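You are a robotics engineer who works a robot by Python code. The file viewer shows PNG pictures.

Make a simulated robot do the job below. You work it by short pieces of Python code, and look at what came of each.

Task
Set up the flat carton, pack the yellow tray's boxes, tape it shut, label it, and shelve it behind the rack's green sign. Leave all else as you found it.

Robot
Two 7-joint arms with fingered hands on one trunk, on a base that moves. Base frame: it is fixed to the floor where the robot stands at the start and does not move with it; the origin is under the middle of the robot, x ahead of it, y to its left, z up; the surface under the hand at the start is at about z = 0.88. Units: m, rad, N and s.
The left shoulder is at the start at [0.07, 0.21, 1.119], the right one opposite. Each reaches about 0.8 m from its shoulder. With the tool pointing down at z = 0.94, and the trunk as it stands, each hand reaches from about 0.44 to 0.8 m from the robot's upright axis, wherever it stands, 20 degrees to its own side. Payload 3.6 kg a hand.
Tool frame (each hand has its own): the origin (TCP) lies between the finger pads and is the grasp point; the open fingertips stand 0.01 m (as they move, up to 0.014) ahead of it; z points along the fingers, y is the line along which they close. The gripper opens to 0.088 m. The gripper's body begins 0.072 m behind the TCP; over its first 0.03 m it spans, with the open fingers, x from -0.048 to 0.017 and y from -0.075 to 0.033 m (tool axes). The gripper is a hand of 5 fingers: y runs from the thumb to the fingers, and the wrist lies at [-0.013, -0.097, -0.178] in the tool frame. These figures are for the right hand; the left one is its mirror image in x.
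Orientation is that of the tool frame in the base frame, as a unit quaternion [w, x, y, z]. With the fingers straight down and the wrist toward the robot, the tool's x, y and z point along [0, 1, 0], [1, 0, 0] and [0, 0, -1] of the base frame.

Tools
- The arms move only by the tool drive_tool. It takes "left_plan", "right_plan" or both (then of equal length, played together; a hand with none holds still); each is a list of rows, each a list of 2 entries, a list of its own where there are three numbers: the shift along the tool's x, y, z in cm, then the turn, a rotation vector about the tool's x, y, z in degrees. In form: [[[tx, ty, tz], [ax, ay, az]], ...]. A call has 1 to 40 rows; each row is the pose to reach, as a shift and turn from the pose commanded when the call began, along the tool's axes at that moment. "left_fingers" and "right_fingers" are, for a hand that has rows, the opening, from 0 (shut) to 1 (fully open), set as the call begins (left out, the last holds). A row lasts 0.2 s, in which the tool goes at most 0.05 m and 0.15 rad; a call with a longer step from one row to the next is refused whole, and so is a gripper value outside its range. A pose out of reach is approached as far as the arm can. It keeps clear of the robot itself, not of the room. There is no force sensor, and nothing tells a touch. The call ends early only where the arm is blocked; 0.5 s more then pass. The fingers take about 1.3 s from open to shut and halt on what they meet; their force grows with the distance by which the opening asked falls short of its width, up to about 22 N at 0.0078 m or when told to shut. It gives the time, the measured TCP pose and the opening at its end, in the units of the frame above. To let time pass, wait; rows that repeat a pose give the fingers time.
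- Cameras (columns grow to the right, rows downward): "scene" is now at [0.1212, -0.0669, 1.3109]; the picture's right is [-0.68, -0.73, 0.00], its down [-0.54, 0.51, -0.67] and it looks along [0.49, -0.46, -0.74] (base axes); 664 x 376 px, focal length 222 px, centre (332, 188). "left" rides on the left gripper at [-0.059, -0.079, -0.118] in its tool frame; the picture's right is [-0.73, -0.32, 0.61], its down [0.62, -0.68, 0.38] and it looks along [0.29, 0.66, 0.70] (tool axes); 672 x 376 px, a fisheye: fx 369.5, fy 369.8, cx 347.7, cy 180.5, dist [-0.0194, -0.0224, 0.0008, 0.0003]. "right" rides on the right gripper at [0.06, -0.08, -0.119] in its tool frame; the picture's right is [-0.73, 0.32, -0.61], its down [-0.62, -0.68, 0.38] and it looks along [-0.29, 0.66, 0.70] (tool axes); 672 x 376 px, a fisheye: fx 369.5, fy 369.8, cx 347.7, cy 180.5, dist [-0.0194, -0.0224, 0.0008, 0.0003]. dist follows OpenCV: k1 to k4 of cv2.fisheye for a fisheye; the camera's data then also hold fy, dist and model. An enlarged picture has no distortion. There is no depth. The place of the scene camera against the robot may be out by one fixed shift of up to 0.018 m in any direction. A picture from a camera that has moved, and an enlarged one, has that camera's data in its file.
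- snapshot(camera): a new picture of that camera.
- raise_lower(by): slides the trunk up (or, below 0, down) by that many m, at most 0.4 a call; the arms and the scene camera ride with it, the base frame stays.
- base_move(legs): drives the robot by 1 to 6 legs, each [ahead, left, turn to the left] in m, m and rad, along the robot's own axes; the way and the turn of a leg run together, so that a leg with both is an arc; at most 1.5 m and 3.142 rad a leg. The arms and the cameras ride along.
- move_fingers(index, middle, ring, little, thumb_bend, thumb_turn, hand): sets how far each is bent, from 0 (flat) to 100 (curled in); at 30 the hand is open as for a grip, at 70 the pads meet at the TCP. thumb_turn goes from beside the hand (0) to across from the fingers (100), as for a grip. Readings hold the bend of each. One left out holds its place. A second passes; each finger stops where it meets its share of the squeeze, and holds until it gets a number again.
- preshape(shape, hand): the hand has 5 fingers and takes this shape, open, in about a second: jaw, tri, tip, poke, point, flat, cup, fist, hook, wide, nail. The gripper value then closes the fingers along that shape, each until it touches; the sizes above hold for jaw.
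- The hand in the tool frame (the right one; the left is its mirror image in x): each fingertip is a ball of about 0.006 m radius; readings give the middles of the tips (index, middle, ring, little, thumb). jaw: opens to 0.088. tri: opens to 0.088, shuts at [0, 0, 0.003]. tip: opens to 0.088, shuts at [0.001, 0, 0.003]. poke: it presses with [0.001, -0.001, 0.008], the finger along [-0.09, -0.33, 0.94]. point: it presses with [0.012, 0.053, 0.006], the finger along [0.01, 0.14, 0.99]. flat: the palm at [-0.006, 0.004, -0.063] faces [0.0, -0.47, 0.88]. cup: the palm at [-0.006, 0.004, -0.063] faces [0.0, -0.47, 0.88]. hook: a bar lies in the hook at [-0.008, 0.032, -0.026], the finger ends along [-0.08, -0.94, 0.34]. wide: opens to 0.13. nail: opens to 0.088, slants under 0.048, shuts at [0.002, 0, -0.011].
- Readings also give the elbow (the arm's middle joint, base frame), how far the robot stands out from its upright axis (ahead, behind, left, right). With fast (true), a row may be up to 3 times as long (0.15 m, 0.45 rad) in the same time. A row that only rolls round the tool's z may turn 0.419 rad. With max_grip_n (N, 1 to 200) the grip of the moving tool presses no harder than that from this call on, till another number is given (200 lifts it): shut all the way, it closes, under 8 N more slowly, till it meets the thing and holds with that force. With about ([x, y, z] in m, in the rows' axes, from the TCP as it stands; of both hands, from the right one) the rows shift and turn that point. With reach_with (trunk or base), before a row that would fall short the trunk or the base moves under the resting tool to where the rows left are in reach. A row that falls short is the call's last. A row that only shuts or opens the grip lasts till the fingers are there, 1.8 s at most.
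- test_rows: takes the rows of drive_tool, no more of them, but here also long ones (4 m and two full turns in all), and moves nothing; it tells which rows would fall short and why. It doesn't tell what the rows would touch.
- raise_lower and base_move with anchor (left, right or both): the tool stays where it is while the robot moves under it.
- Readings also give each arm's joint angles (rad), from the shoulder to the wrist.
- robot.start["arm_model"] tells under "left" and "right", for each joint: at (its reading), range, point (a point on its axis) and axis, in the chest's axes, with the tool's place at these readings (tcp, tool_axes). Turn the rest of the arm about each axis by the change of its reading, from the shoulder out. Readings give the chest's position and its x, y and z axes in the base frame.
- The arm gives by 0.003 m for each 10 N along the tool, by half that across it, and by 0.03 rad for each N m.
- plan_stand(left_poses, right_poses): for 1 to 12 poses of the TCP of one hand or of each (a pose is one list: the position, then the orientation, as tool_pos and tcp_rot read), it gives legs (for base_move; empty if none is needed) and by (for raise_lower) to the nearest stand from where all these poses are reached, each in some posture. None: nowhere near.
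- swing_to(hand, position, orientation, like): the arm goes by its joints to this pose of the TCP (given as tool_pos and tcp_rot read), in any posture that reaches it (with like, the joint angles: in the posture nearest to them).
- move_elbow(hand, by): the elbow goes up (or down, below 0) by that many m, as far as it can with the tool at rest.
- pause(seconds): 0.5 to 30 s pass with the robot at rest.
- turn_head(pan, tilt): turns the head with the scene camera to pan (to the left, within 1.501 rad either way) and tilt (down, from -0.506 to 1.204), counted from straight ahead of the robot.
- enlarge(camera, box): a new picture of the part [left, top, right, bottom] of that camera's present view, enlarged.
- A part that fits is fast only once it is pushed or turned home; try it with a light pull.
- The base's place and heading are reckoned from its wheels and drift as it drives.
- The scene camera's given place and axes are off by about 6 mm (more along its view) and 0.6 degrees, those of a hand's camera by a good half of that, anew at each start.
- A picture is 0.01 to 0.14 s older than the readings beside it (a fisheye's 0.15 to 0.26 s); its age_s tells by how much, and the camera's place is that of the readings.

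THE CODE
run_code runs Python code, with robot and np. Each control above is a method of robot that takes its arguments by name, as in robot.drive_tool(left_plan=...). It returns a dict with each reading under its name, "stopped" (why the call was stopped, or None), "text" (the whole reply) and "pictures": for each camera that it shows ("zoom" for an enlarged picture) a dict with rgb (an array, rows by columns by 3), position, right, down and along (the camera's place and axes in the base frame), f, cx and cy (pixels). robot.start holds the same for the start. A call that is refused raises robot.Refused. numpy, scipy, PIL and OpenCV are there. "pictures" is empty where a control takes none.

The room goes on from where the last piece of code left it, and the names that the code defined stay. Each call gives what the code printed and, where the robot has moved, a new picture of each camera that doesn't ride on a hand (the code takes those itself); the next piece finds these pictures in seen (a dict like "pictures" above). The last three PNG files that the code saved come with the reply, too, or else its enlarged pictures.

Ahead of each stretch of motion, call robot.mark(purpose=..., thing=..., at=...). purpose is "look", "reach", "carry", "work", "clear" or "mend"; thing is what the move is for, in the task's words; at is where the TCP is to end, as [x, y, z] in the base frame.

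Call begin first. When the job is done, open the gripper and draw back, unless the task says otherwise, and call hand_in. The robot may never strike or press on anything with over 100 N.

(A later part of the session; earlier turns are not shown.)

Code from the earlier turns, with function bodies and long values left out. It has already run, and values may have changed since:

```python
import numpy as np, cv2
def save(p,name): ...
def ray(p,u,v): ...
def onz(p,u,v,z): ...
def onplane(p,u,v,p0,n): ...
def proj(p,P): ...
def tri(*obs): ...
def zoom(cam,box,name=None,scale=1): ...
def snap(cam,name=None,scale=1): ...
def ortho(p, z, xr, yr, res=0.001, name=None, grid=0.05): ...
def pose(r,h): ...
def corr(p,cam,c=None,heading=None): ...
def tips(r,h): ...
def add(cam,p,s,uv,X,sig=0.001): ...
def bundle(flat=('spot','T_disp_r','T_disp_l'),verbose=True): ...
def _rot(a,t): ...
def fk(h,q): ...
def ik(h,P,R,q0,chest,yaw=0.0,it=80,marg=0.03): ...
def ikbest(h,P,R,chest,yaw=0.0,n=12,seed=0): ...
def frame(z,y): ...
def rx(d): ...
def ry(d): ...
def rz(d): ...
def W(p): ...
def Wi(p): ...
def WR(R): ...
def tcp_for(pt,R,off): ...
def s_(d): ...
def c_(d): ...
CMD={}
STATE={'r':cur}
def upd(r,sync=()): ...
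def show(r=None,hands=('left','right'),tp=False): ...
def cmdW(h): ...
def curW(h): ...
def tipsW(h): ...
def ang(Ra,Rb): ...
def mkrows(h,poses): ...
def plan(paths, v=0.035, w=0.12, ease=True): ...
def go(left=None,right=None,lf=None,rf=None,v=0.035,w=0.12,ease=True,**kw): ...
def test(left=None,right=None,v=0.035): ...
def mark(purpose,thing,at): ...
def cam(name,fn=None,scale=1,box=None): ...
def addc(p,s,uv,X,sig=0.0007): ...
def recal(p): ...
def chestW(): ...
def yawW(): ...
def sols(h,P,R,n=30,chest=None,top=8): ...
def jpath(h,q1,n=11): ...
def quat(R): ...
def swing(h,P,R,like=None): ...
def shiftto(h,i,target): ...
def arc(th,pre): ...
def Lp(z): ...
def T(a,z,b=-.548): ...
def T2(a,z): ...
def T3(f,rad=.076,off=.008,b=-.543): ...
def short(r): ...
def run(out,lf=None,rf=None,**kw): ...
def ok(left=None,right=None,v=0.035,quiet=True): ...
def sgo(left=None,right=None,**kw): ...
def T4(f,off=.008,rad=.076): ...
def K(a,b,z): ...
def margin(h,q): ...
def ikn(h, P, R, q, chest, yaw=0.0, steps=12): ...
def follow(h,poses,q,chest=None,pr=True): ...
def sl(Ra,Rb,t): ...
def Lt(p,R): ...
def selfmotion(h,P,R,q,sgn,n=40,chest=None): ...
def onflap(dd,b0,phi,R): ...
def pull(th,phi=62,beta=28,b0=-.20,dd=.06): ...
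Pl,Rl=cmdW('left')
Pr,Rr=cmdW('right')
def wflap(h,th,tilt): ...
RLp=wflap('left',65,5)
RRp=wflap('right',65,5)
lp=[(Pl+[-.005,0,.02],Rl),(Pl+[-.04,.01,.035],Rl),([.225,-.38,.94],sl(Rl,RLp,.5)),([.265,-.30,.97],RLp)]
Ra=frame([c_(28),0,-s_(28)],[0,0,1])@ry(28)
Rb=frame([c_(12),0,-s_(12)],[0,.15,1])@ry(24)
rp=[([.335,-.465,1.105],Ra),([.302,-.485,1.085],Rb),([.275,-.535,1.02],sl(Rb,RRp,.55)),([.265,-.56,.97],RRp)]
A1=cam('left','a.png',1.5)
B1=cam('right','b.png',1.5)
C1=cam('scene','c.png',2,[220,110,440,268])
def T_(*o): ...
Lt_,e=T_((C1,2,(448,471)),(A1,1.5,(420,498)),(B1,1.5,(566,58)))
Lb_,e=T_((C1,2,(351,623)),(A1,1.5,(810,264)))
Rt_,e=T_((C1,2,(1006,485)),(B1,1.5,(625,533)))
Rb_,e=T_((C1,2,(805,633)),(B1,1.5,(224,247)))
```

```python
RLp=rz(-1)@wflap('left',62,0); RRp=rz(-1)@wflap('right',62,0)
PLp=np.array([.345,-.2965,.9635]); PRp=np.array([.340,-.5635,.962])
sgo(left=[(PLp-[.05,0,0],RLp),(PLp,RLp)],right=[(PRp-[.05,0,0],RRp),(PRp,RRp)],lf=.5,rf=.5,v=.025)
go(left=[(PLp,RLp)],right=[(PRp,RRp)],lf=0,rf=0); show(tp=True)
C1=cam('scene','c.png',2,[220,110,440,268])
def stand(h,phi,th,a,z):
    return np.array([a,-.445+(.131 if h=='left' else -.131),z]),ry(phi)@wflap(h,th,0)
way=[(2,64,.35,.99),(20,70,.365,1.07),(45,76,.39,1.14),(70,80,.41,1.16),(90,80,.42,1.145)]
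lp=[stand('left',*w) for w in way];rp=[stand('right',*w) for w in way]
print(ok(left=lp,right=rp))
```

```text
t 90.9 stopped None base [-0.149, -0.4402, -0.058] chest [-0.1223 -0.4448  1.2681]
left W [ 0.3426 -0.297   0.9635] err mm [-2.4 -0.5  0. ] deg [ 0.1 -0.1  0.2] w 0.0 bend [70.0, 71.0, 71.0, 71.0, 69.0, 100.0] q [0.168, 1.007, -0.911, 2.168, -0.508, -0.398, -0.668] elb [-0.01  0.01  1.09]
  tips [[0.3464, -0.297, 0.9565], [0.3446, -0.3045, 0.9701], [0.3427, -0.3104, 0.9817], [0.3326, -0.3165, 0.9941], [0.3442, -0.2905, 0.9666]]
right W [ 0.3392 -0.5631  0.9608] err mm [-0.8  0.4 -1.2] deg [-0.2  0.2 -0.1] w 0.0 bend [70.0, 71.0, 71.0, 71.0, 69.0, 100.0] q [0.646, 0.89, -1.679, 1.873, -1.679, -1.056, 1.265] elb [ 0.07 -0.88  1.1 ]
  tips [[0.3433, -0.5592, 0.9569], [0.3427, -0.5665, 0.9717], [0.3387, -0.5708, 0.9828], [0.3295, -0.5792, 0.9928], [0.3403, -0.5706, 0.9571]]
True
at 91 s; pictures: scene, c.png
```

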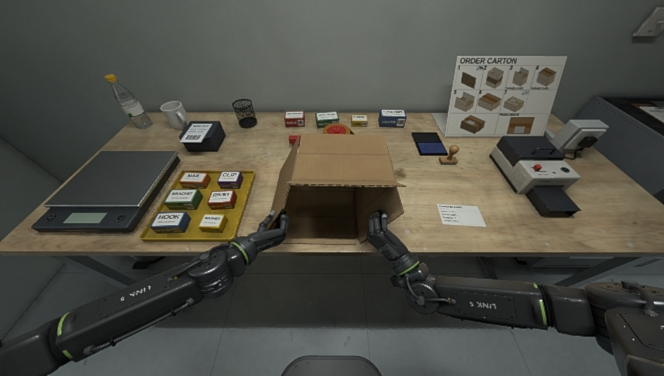

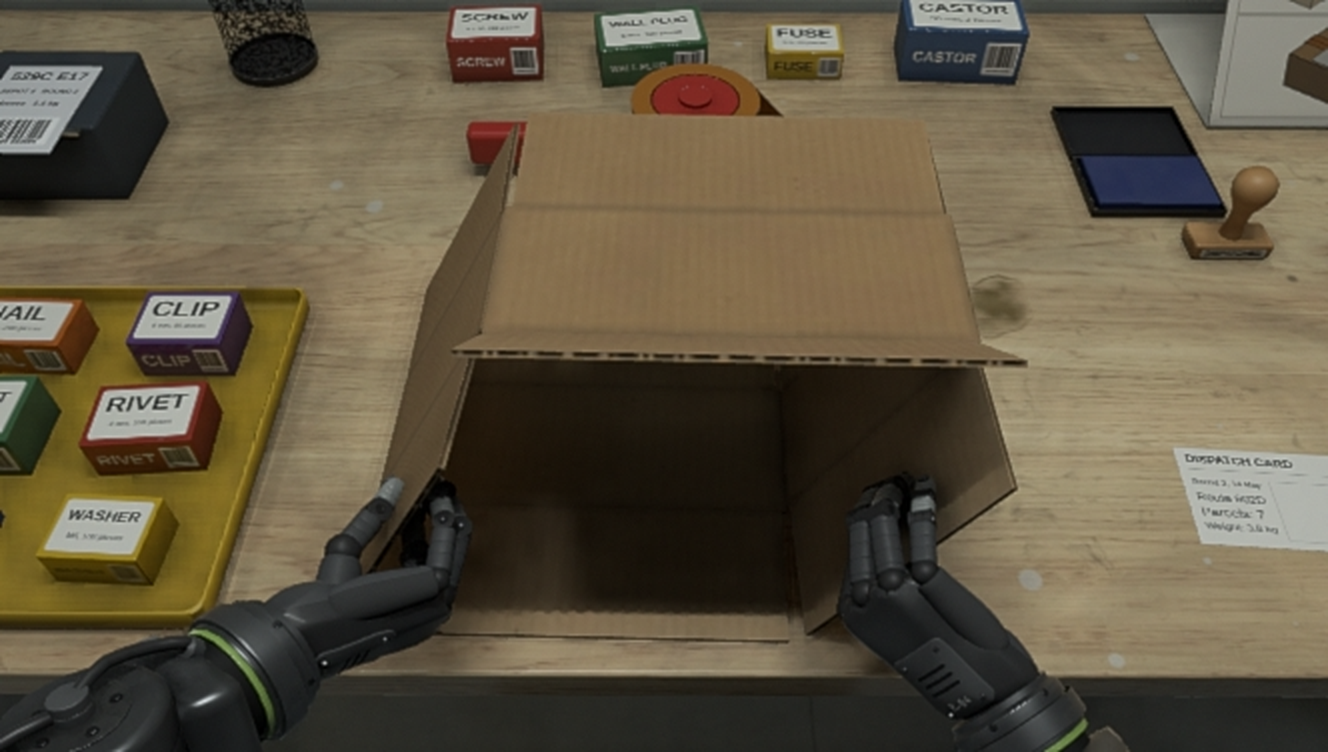

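```python
mark('carry','flat carton',[.42,-.576,1.12])
go(left=lp,right=rp,v=.03,w=.1); show(tp=True)
A1=cam('left','a.png',1.5);B1=cam('right','b.png',1.5);C1=cam('scene','c.png',2,[210,90,450,268])
```

```text
t 95.0 stopped None base [-0.149, -0.4402, -0.058] chest [-0.1212 -0.4447  1.2655]
left W [ 0.4182 -0.3133  1.1484] err mm [-1.8  0.7  3.4] deg [-0.1 -0.1 -0.1] w 0.0 bend [70.0, 71.0, 71.0, 71.0, 69.0, 100.0] q [1.616, 0.684, -1.443, 1.354, 2.135, -1.41, -1.077] elb [ 0.2  -0.06  1.28]
  tips [[0.4124, -0.314, 1.1432], [0.4268, -0.3184, 1.1463], [0.4397, -0.3205, 1.1482], [0.4532, -0.3234, 1.1581], [0.4192, -0.3062, 1.1469]]
right W [ 0.421  -0.5763  1.1448] err mm [ 1.  -0.3 -0.2] deg [-0.  -0.2 -0.1] w 0.0 bend [70.0, 71.0, 72.0, 72.0, 69.0, 100.0] q [1.934, 0.752, -1.927, 1.538, 2.293, -0.993, -0.827] elb [ 0.17 -0.84  1.34]
  tips [[0.417, -0.5739, 1.1417], [0.4291, -0.5753, 1.1416], [0.4441, -0.5779, 1.1455], [0.4557, -0.5829, 1.1556], [0.4188, -0.584, 1.1421]]
at 95 s; pictures: scene, a.png, b.png, c.png
```

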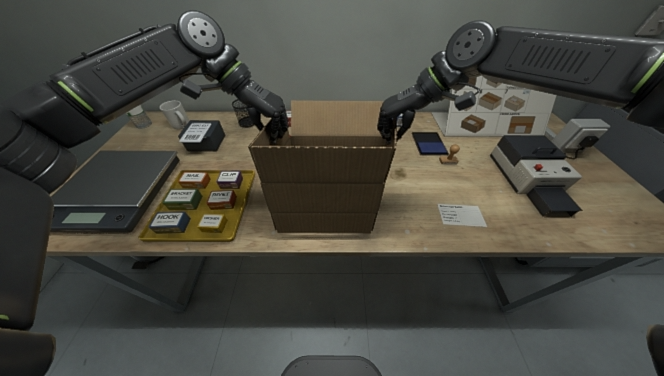

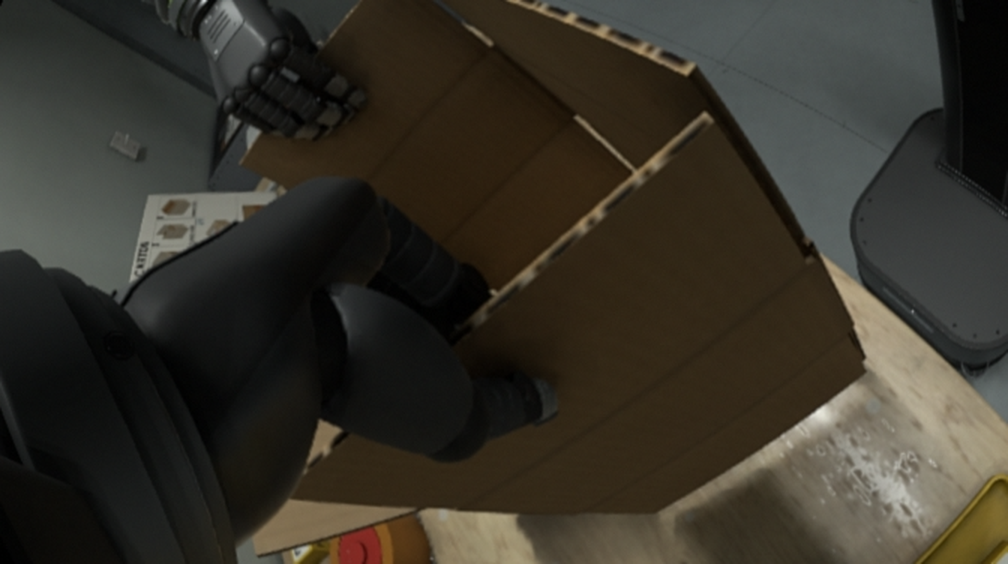

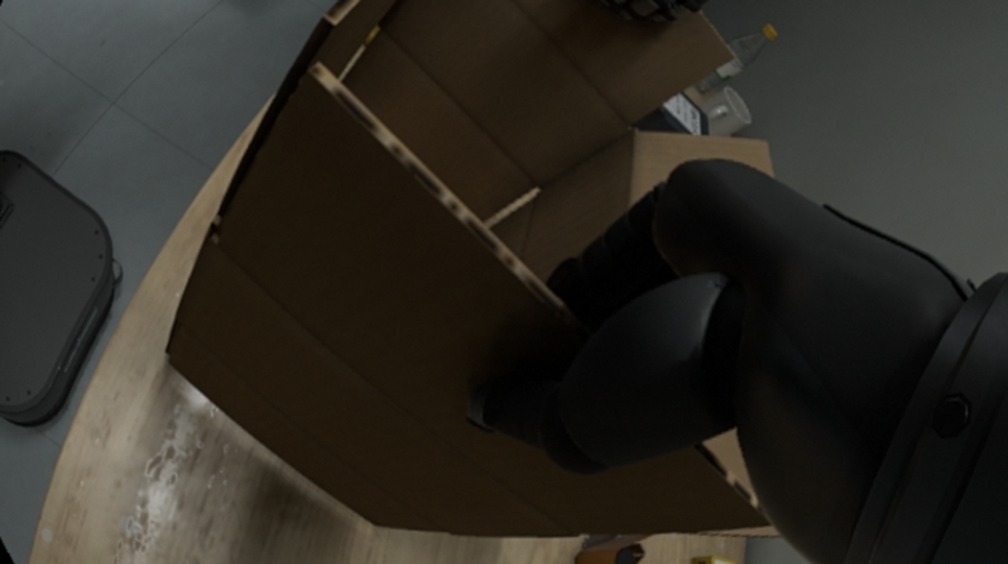

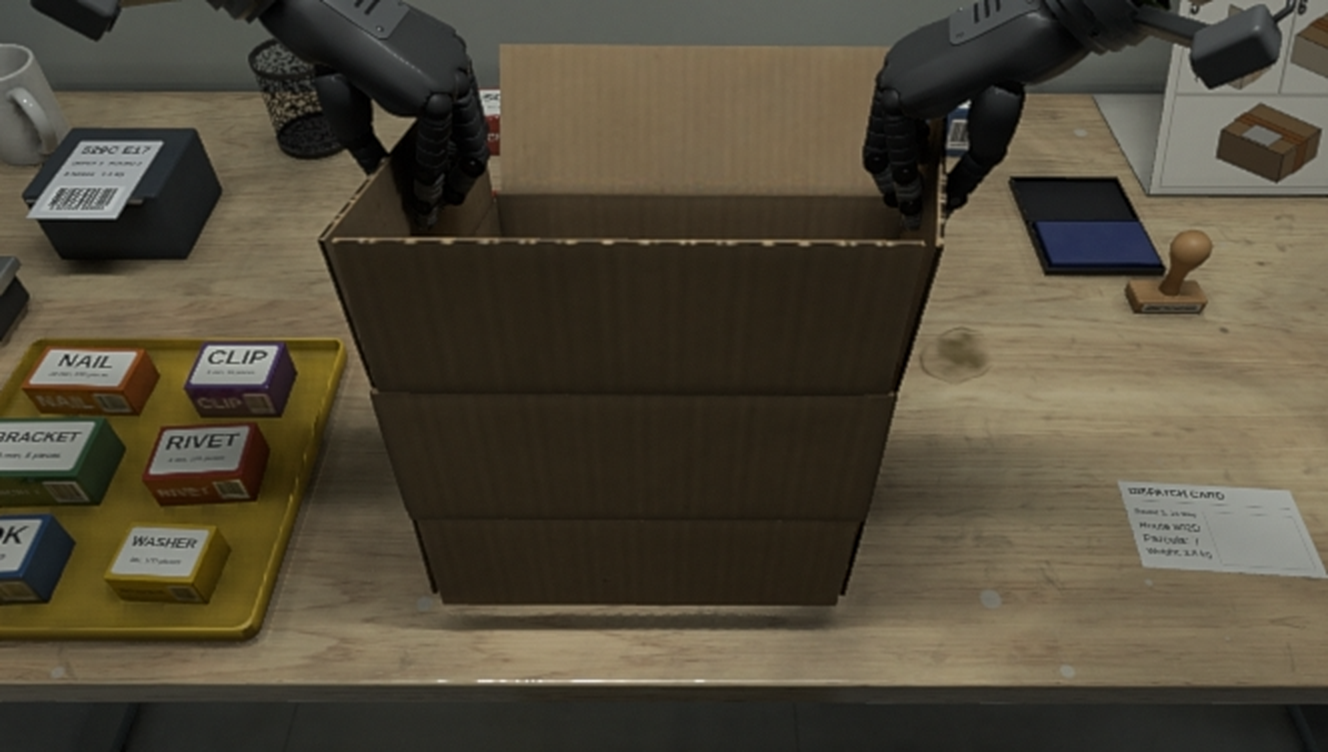

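```python
for n,o in{'near top L':((C1,2,(331,240)),(A1,1.5,(695,68))),'near bot L':((C1,2,(441,603)),(A1,1.5,(862,358))),'near top R':((C1,2,(925,243)),(B1,1.5,(328,19))),'near bot R':((C1,2,(837,604)),(B1,1.5,(167,352))),
 'W top near L':((C1,2,(321,238)),(A1,1.5,(710,117))),'W top near R':((C1,2,(942,240)),(B1,1.5,(315,66))),'far crease L':((C1,2,(498,195)),(B1,1.5,(632,130))),'far flap L':((C1,2,(500,44)),(B1,1.5,(768,141)),(A1,1.5,(257,555)))}.items(): print(n,T_(*o))
```

```text
near top L (array([ 0.3324, -0.2988,  1.1937]), [0.0004, 0.0004])
near bot L (array([ 0.3177, -0.2976,  0.9114]), [0.001, 0.001])
near top R (array([ 0.3323, -0.554 ,  1.1937]), [0.0, 0.0])
near bot R (array([ 0.3186, -0.5521,  0.9106]), [0.0009, 0.0009])
W top near L (array([ 0.3391, -0.2913,  1.1891]), [0.0007, 0.0007])
W top near R (array([ 0.3368, -0.5632,  1.191 ]), [0.0008, 0.0008])
far crease L (array([ 0.5031, -0.3356,  1.0933]), [0.0004, 0.0004])
far flap L (array([ 0.5683, -0.3369,  1.1597]), [0.0009, 0.0015, 0.0013])
at 95 s; pictures: none, as the robot has not moved
```

```python
sgo(left=[stand('left',87,90,.425,1.13),stand('left',87,92,.425,1.1165)],right=[stand('right',87,90,.425,1.13),stand('right',87,92,.425,1.1175)],v=.012)
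mark('clear','flat carton',[.425,-.62,1.19])
Pl,Rl=cmdW('left');Pr,Rr=cmdW('right')
go(left=[(Pl,Rl)],right=[(Pr,Rr)],lf=.4,rf=.4)
RLf=frame([.3,-.1,-1],[0,-1,0]);RRf=frame([.3,.1,-1],[0,1,0])
sgo(left=[(Pl+[-.004,0,.062],sl(Rl,RLf,.6)),([.42,-.275,1.19],RLf)],right=[(Pr+[-.004,0,.062],sl(Rr,RRf,.6)),([.43,-.615,1.19],RRf)]); show()
A1=cam('left','a.png',1.5);B1=cam('right','b.png',1.5);C1=cam('scene','c.png',2,[210,90,450,268])
```

```text
t 99.6 stopped None base [-0.149, -0.4402, -0.058] chest [-0.1218 -0.4452  1.2721]
left W [ 0.4206 -0.2744  1.1906] err mm [0.6 0.6 0.6] deg [ 0.1  0.1 -0.1] w 0.0355 bend [54.0, 55.0, 54.0, 54.0, 53.0, 100.0] q [1.653, 0.958, -1.415, 1.646, 2.07, -1.124, -1.038] elb [0.15 0.   1.29]
right W [ 0.4323 -0.6145  1.1883] err mm [ 2.3  0.5 -1.7] deg [ 0.1  0.1 -0.1] w 0.036 bend [54.0, 54.0, 54.0, 54.0, 54.0, 100.0] q [1.906, 0.918, -1.789, 1.59, 2.281, -0.991, -1.173] elb [ 0.14 -0.88  1.33]
at 100 s; pictures: scene, a.png, b.png, c.png
```

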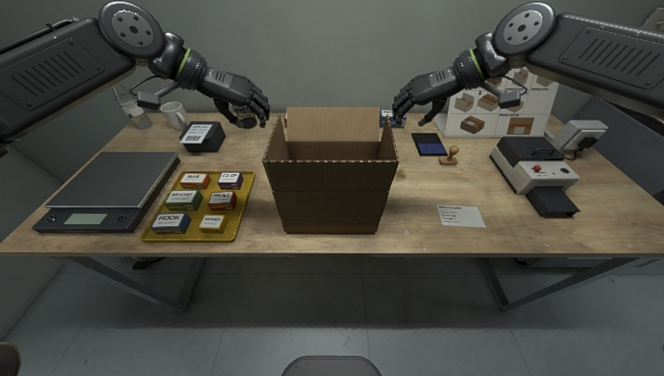

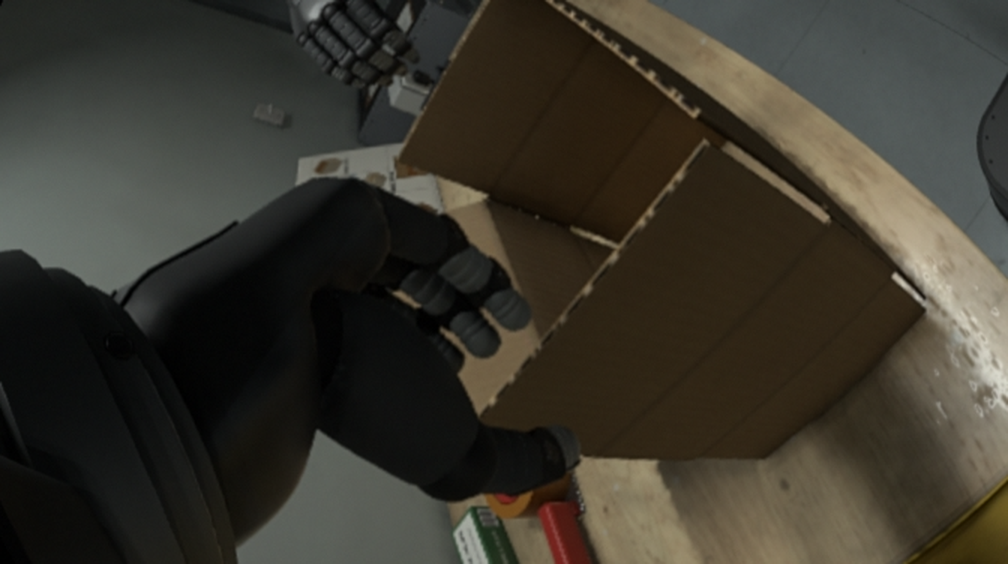

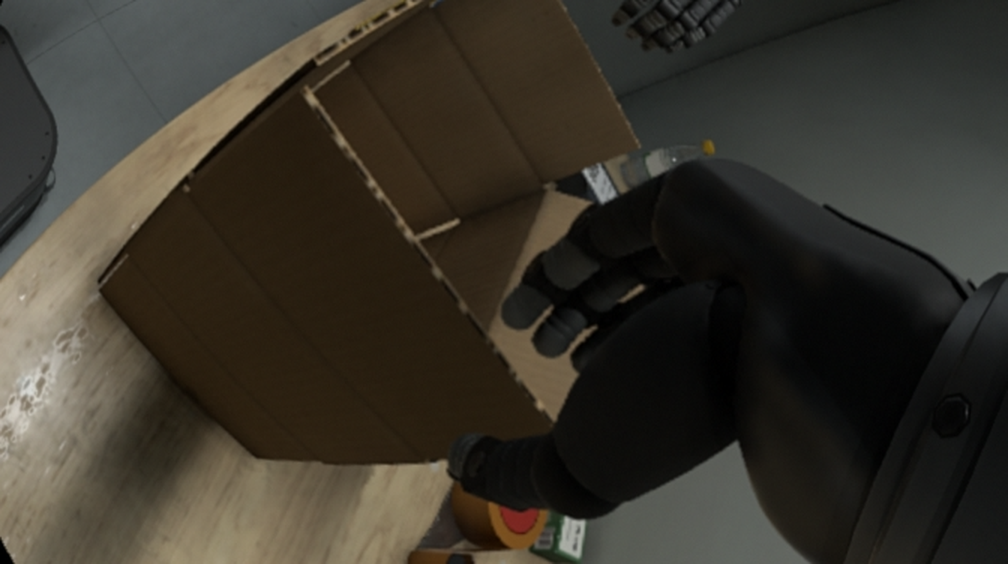

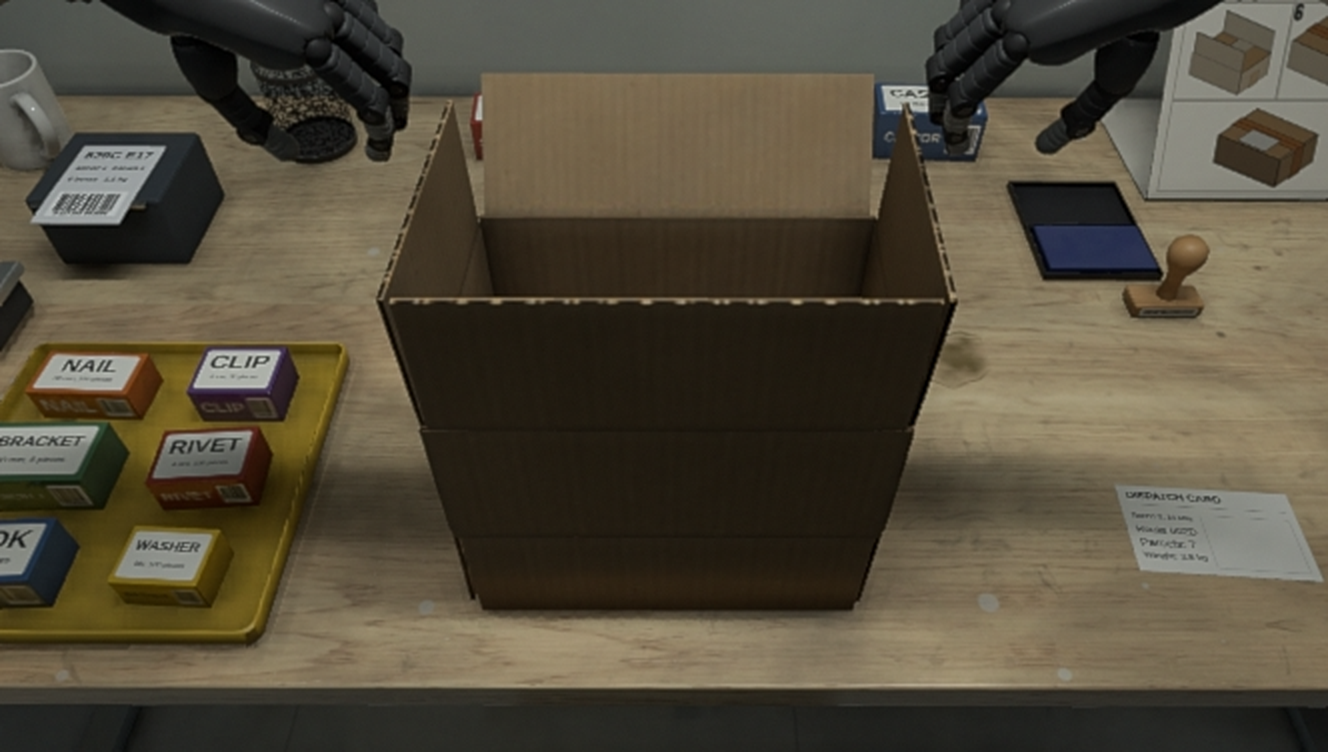

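```python
for n,o in{'WL near':((C1,2,(382,298)),(A1,1.5,(705,143))),'WL far':((C1,2,(451,102)),(A1,1.5,(480,415)),(B1,1.5,(638,148))),'WR near':((C1,2,(955,300)),(B1,1.5,(307,90))),'WR far':((C1,2,(906,104)),(A1,1.5,(397,160))),
 'near top L':((C1,2,(391,301)),(A1,1.5,(697,113))),'near top R':((C1,2,(943,302)),(B1,1.5,(316,60))),'far crease L':((C1,2,(484,218)),(B1,1.5,(548,190))),'near crease L':((C1,2,(422,430)),(A1,1.5,(832,220))),'near bot R':((C1,2,(853,609)),(B1,1.5,(98,284)))}.items(): print(n,T_(*o))
```

```text
WL near (array([ 0.3418, -0.3093,  1.1576]), [0.0001, 0.0001])
WL far (array([ 0.5051, -0.3193,  1.1564]), [0.0059, 0.0087, 0.0046])
WR near (array([ 0.3395, -0.5769,  1.1601]), [0.0003, 0.0003])
WR far (array([ 0.5148, -0.583 ,  1.1572]), [0.0007, 0.0007])
near top L (array([ 0.3354, -0.3159,  1.1619]), [0.0004, 0.0004])
near top R (array([ 0.3337, -0.5696,  1.1638]), [0.0001, 0.0001])
far crease L (array([ 0.5164, -0.3206,  1.0709]), [0.0001, 0.0001])
near crease L (array([ 0.3373, -0.3104,  1.0661]), [0.0003, 0.0003])
near bot R (array([ 0.3351, -0.5709,  0.8784]), [0.0002, 0.0002])
at 100 s; pictures: none, as the robot has not moved
```

```python
mark('work','carton, bottom short flaps',[.45,-.505,1.03])
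BL,BR,ZW=-.3145,-.5770,1.068
def wpush(h,psi,r=.072,off=None,a=.448,fw=.16,inw=0.05):
    sg=-1 if h=='left' else 1; b0=BL if h=='left' else BR
    off=(.011+.005*abs(c_(psi))) if off is None else off
    return np.array([a,b0+sg*(r*s_(psi)-off*c_(psi)),ZW+r*c_(psi)+off*s_(psi)]),frame([fw,sg*inw,-1],[0,sg,0])
def both(f,lst,**kw): return dict(left=[f('left',*x,**kw) if isinstance(x,tuple) else f('left',x,**kw) for x in lst],right=[f('right',*x,**kw) if isinstance(x,tuple) else f('right',x,**kw) for x in lst])
print(ok(**both(wpush,[(0,.08,.035),(0,.076,.018),20,45,70,100,135])))
sgo(**both(wpush,[(0,.10,.038),(0,.078,.03)]),lf=0,rf=0,v=.015)
sgo(**both(wpush,[(0,.076,.018),20,45,70,100]),v=.018); show()
A1=cam('left','a.png',1.5);B1=cam('right','b.png',1.5);C1=cam('scene','c.png',2,[210,90,450,268])
```

```text
True
t 103.9 stopped None base [-0.149, -0.4402, -0.058] chest [-0.1214 -0.4457  1.2765]
left W [ 0.4438 -0.3879  1.0676] err mm [-4.2 -0.4  0.4] deg [-0.1 -0.1 -0. ] w 0.0001 bend [73.0, 75.0, 71.0, 71.0, 71.0, 100.0] q [1.478, 0.613, -1.534, 1.461, 1.916, -0.949, -0.923] elb [ 0.21 -0.08  1.25]
right W [ 0.4482 -0.5036  1.0691] err mm [0.2 0.4 1.9] deg [-0.2  0.1  0.1] w 0.0003 bend [71.0, 72.0, 71.0, 71.0, 72.0, 100.0] q [1.703, 0.574, -1.881, 1.435, 2.222, -0.789, -1.061] elb [ 0.22 -0.8   1.3 ]
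at 104 s; pictures: scene, a.png, b.png, c.png
```

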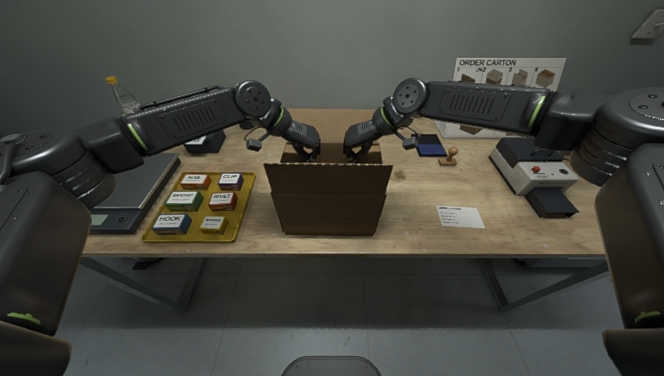

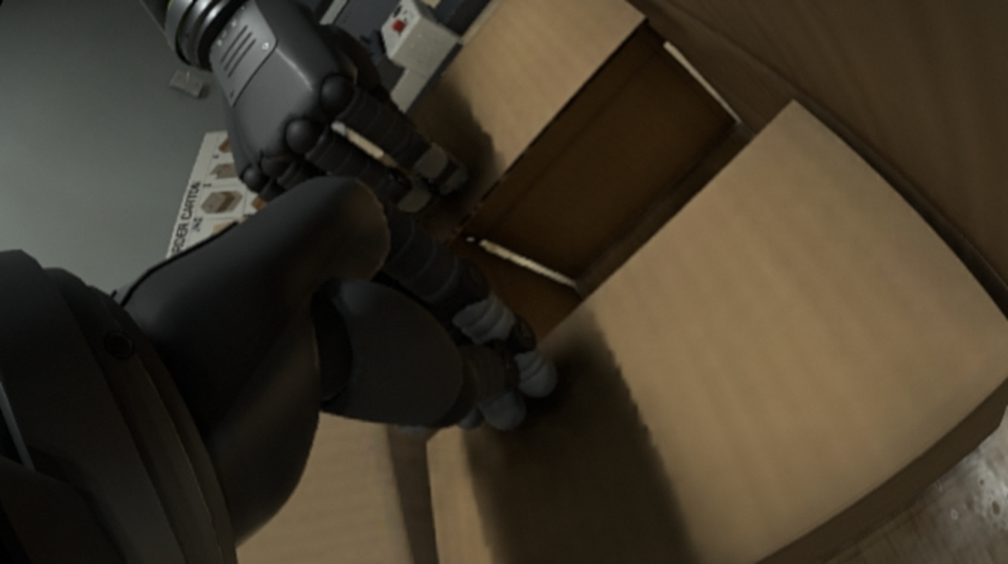

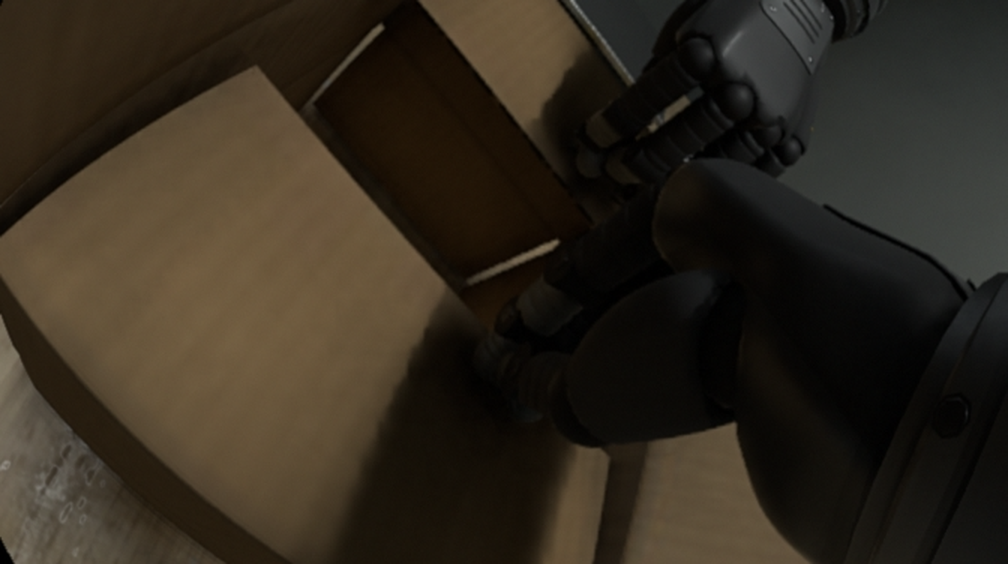

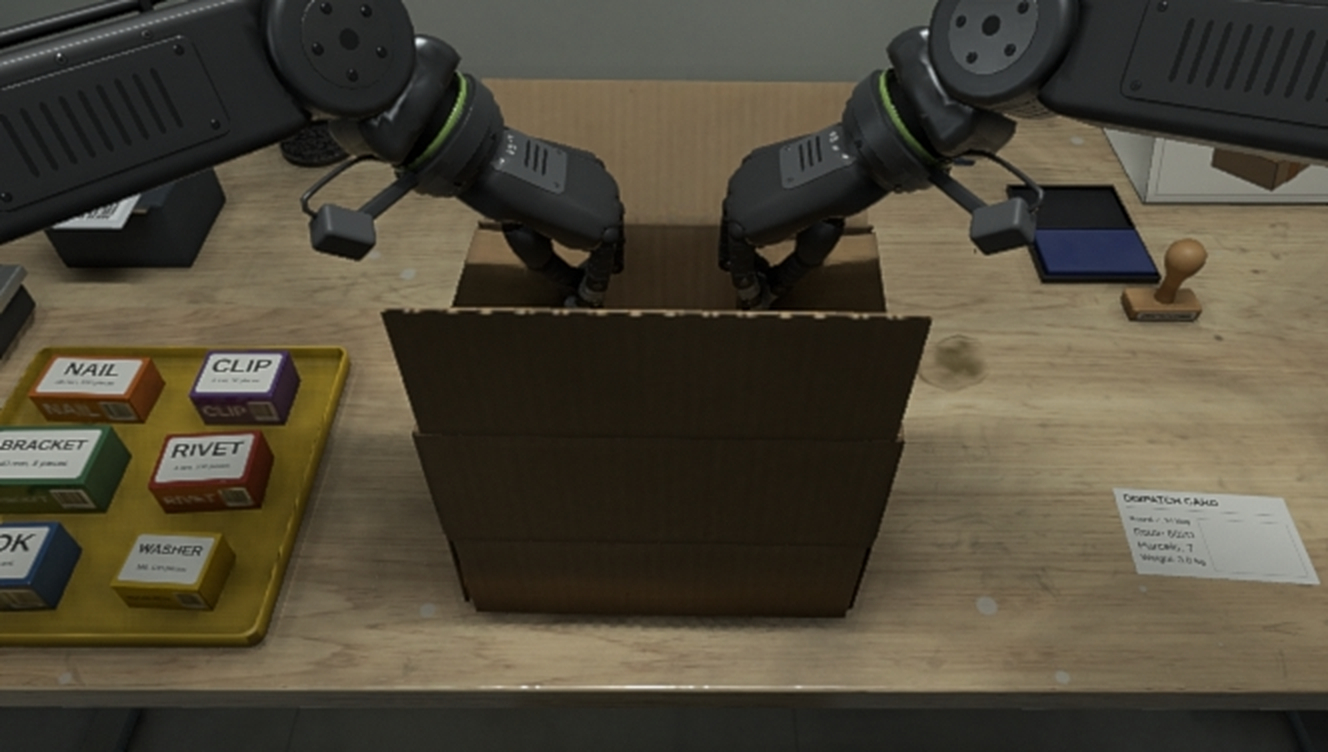

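```python
def errs():
    return {h:(Wi(pose(STATE['r'],h)[0]-CMD[h][0])*1000).round(1).tolist() for h in('left','right')}
e0=errs()
for ps in(118,132):
    sgo(**both(wpush,[ps],inw=0.0,off=.013),v=.012); e=errs(); print(ps,e,STATE['r']['left_bend'],STATE['r']['right_bend'])
    if max(e[h][2]-e0[h][2] for h in e)>2.5: break
A1=cam('left','a.png',1.5);B1=cam('right','b.png',1.5);C1=cam('scene','c.png',2,[210,90,450,268])
```

```text
118 {'left': [-2.8, 0.4, 2.2], 'right': [-0.8, 0.0, 1.0]} [73.0, 74.0, 71.0, 71.0, 72.0, 100.0] [70.0, 72.0, 71.0, 71.0, 70.0, 100.0]
132 {'left': [-1.3, 0.4, 0.1], 'right': [0.6, 1.2, -0.2]} [73.0, 74.0, 72.0, 72.0, 73.0, 100.0] [69.0, 72.0, 72.0, 72.0, 70.0, 100.0]
at 107 s; pictures: scene, a.png, b.png, c.png
```

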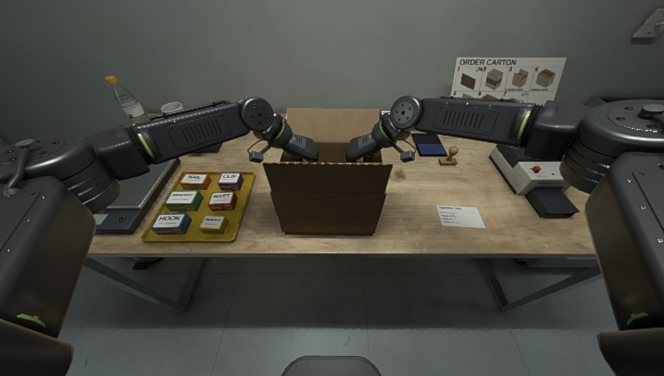

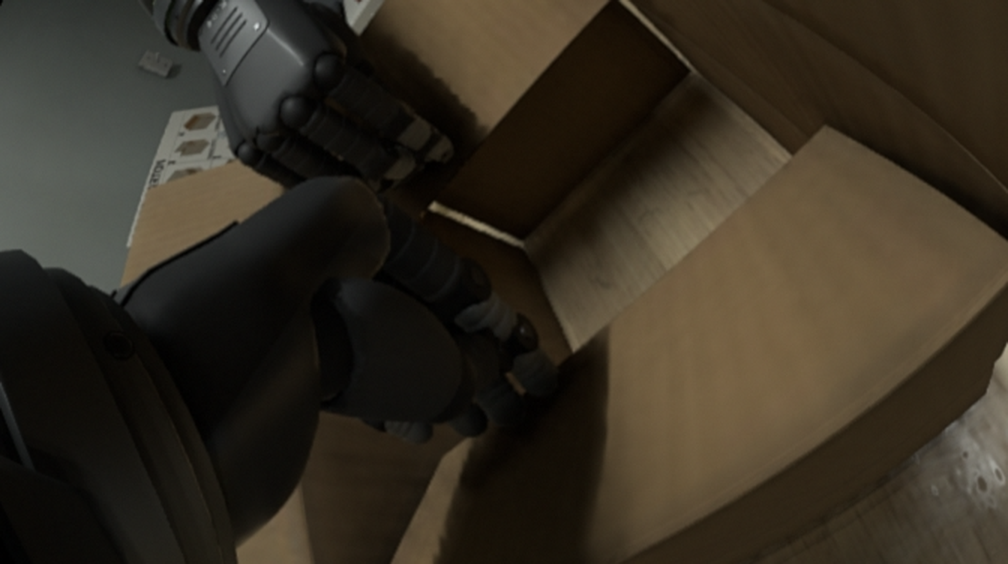

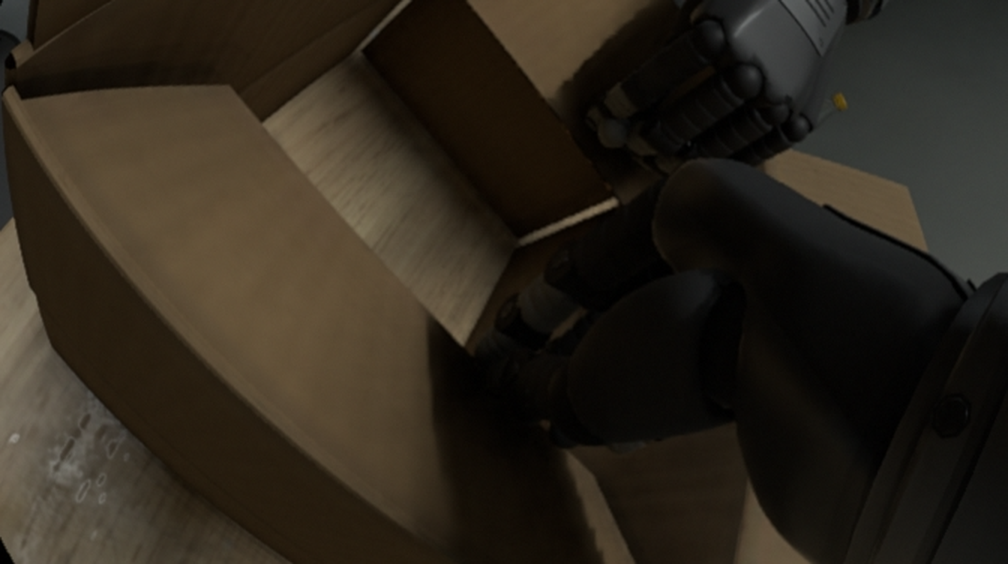

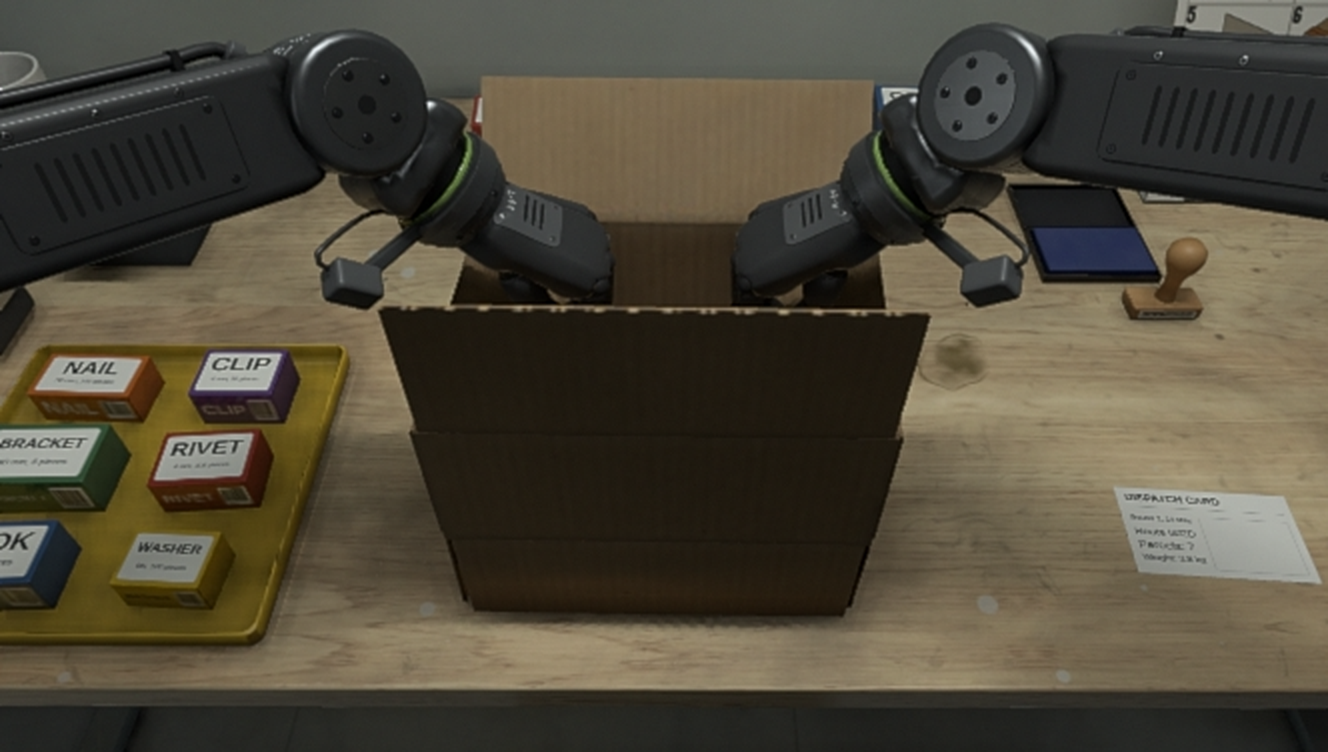

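```python
sgo(**both(wpush,[141],inw=-0.06,off=.013),v=.012); print(errs())
sgo(**both(wpush,[(115,.072,.014),(90,.07,.014),(60,.07,.025)],inw=0.03),v=.025); show()
A1=cam('left','a.png',1.5);B1=cam('right','b.png',1.5);C1=cam('scene','c.png',2,[210,90,450,268])
```

```text
{'left': [-2.4, 1.2, 1.8], 'right': [1.8, 2.2, -0.7]}
t 112.3 stopped None base [-0.149, -0.4402, -0.058] chest [-0.1207 -0.4453  1.2722]
left W [ 0.4479 -0.3621  1.1251] err mm [-0.1  0.5  0.4] deg [-0.   0.2  0.1] w 0.0001 bend [72.0, 74.0, 71.0, 71.0, 71.0, 100.0] q [1.611, 0.658, -1.534, 1.461, 1.997, -1.063, -0.911] elb [ 0.2  -0.07  1.28]
right W [ 0.4482 -0.5267  1.1247] err mm [0.2 2.2 0. ] deg [-0.1 -0.   0.1] w 0.0003 bend [68.0, 72.0, 71.0, 71.0, 70.0, 100.0] q [1.82, 0.628, -1.864, 1.454, 2.253, -0.908, -1.035] elb [ 0.2  -0.81  1.33]
at 114 s; pictures: scene, a.png, b.png, c.png
```

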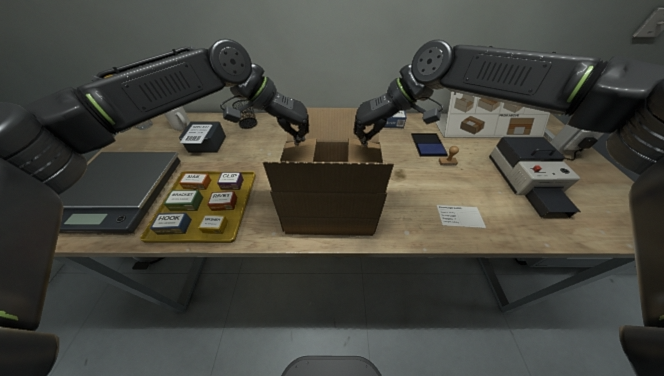

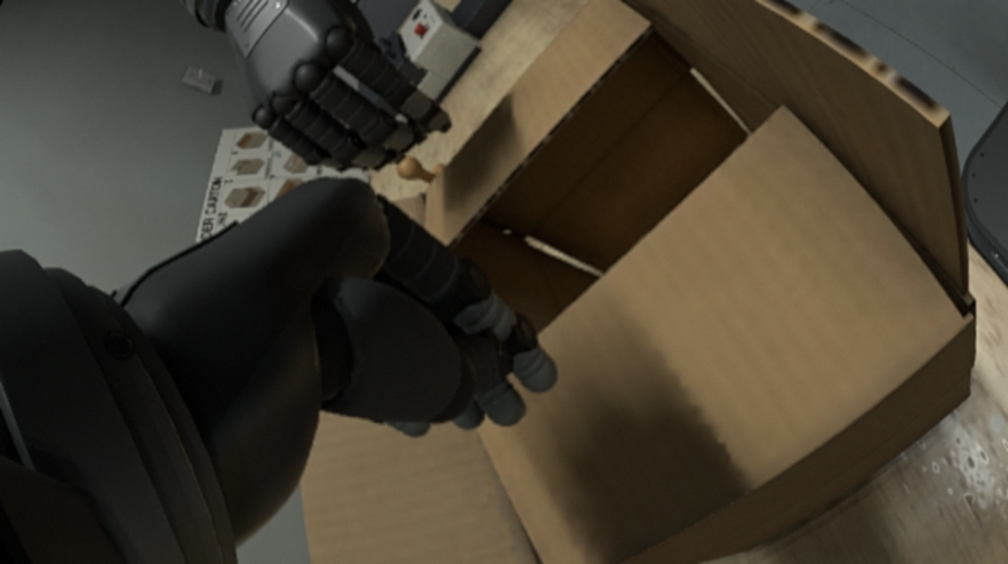

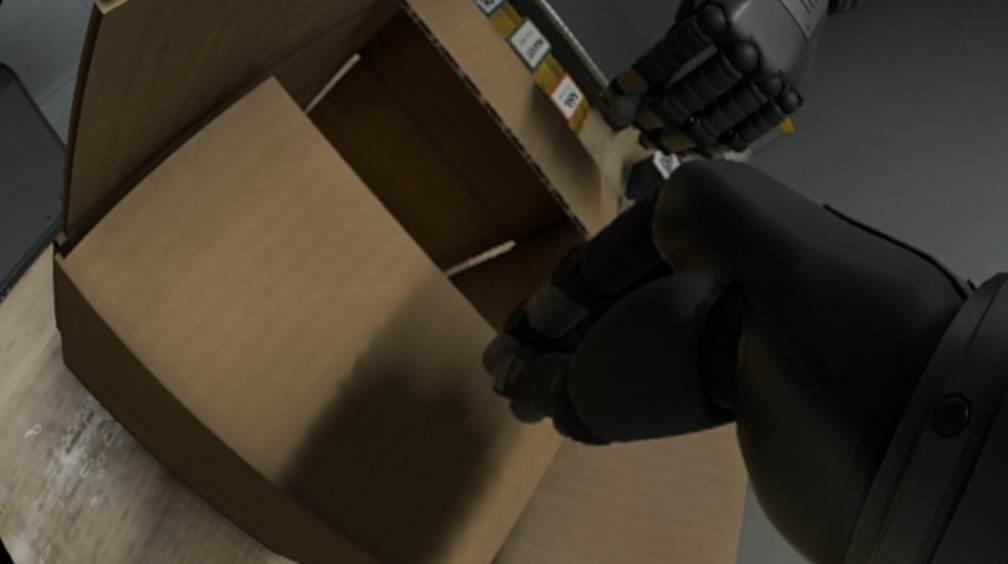

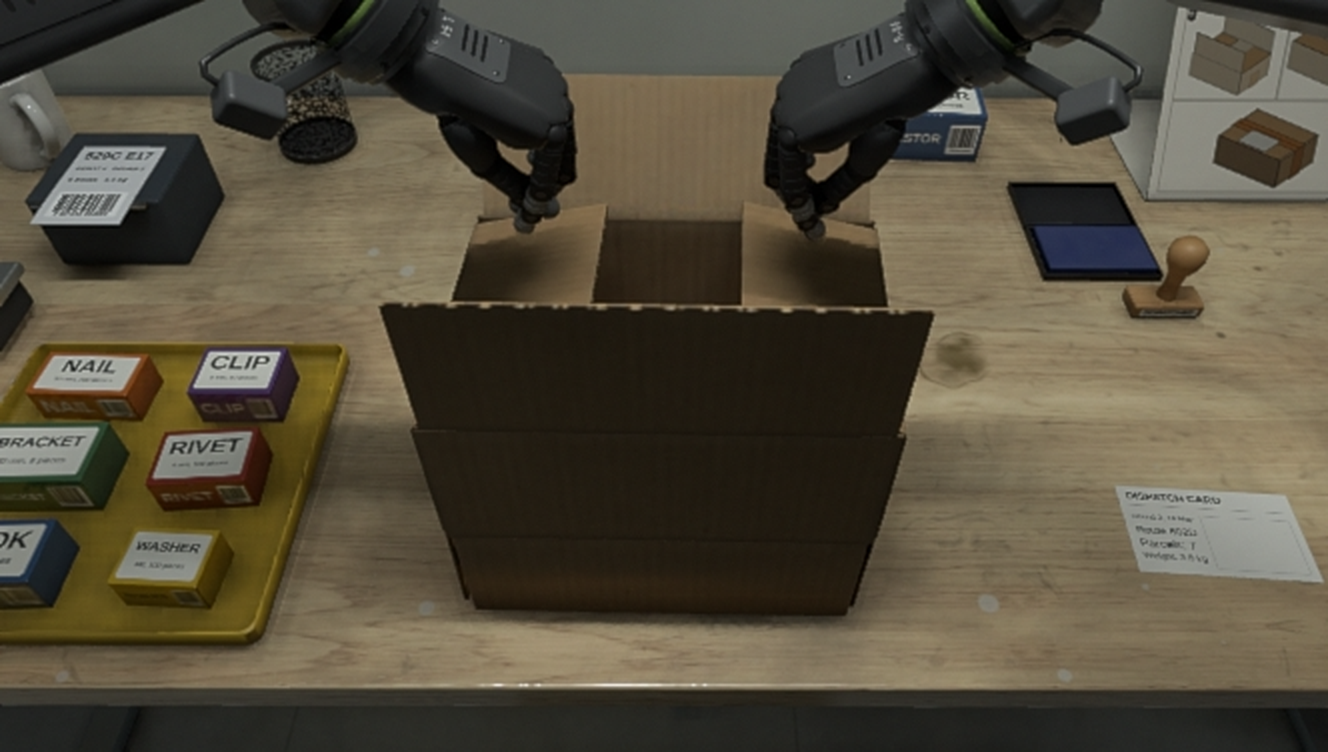

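```python
for n,o in{'WL near corner':((A1,1.5,(783,105)),(B1,1.5,(405,0))),'WL far corner':((C1,2,(607,204)),(B1,1.5,(590,238))),'WR near corner':((A1,1.5,(652,24)),(B1,1.5,(272,76))),'WR far corner':((C1,2,(744,202)),(A1,1.5,(447,246))),
 'near top L':((C1,2,(383,305)),(A1,1.5,(944,118))),'near top R':((C1,2,(932,312)),(B1,1.5,(105,3))),'near crease L':((C1,2,(414,429)),(A1,1.5,(974,304))),'near crease R':((C1,2,(905,434)),(B1,1.5,(56,238)))}.items(): print(n,T_(*o))
print(onz(C1,479/2,218/2,1.071),onz(C1,872/2,221/2,1.071),onz(C1,484/2,74/2,1.137))
```

```text
WL near corner (array([ 0.3394, -0.3931,  1.09  ]), [0.0027, 0.0027])
WL far corner (array([ 0.4867, -0.4062,  1.0976]), [0.0063, 0.0063])
WR near corner (array([ 0.3398, -0.4811,  1.0883]), [0.0018, 0.0018])
WR far corner (array([ 0.4956, -0.4888,  1.0935]), [0.0058, 0.0058])
near top L (array([ 0.3337, -0.3116,  1.1609]), [0.0006, 0.0006])
near top R (array([ 0.3275, -0.5635,  1.164 ]), [0.0001, 0.0001])
near crease L (array([ 0.3356, -0.3068,  1.0699]), [0.0005, 0.0005])
near crease R (array([ 0.3286, -0.5681,  1.0761]), [0.0001, 0.0001])
[ 0.5173 -0.3172  1.071 ] [ 0.5158 -0.577   1.071 ] [ 0.5829 -0.3215  1.137 ]
at 114 s; pictures: none, as the robot has not moved
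```

```python
BL,BR=-.3135,-.572
def wt(h,inn,dz,a=.44,fw=.12):
    sg=-1 if h=='left' else 1; b0=BL if h=='left' else BR
    return np.array([a,b0+sg*inn,ZW+dz]),frame([fw,0,-1],[0,sg,0])
sgo(**both(wt,[(.03,.05),(.014,.034)]),lf=.9,rf=.9,v=.012)
sgo(**both(wt,[(.016,.008),(.013,-.016),(.005,-.035)]),v=.015); print(errs())
sgo(**both(wt,[(.005,-.052)]),lf=.37,rf=.37,v=.005); print(errs()); show()
A1=cam('left','a.png',1.);
sgo(**both(wt,[(.008,-.03),(.01,.0),(.0,.05)]),lf=.8,rf=.8,v=.018); show()
B1=cam('right','b.png',1.5);A1=cam('left');C1=cam('scene','c.png',2,[210,90,450,268])
```

```text
{'left': [-1.3, 0.2, 1.5], 'right': [-0.4, -0.1, 0.1]}
{'left': [-2.6, -0.7, 0.2], 'right': [0.5, 1.7, -0.7]}
t 119.3 stopped None base [-0.149, -0.4402, -0.058] chest [-0.1219 -0.4451  1.275 ]
left W [ 0.4374 -0.3192  1.0162] err mm [-2.6 -0.7  0.2] deg [-0.3  0.2 -0. ] w 0.055 bend [38.0, 42.0, 40.0, 43.0, 56.0, 100.0] q [1.403, 0.731, -1.562, 1.443, 1.953, -0.976, -1.073] elb [ 0.19 -0.05  1.24]
right W [ 0.4405 -0.5653  1.0153] err mm [ 0.5  1.7 -0.7] deg [0.2 0.2 0.1] w 0.0494 bend [40.0, 43.0, 44.0, 46.0, 56.0, 100.0] q [1.623, 0.681, -1.911, 1.428, 2.217, -0.817, -1.178] elb [ 0.2  -0.83  1.28]
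t 121.7 stopped None base [-0.149, -0.4402, -0.058] chest [-0.1218 -0.4449  1.2703]
left W [ 0.4372 -0.3139  1.1182] err mm [-2.8 -0.4  0.2] deg [-0.1 -0.  -0. ] w 0.0696 bend [38.0, 38.0, 39.0, 41.0, 38.0, 98.0] q [1.59, 0.761, -1.515, 1.482, 2.019, -1.141, -0.972] elb [ 0.19 -0.05  1.27]
right W [ 0.4392 -0.5715  1.1182] err mm [-0.8  0.5  0.2] deg [-0.   0.1  0.1] w 0.0714 bend [38.0, 38.0, 38.0, 38.0, 37.0, 98.0] q [1.815, 0.716, -1.861, 1.468, 2.255, -0.99, -1.068] elb [ 0.19 -0.83  1.32]
at 122 s; pictures: scene, a.png, b.png, c.png
```

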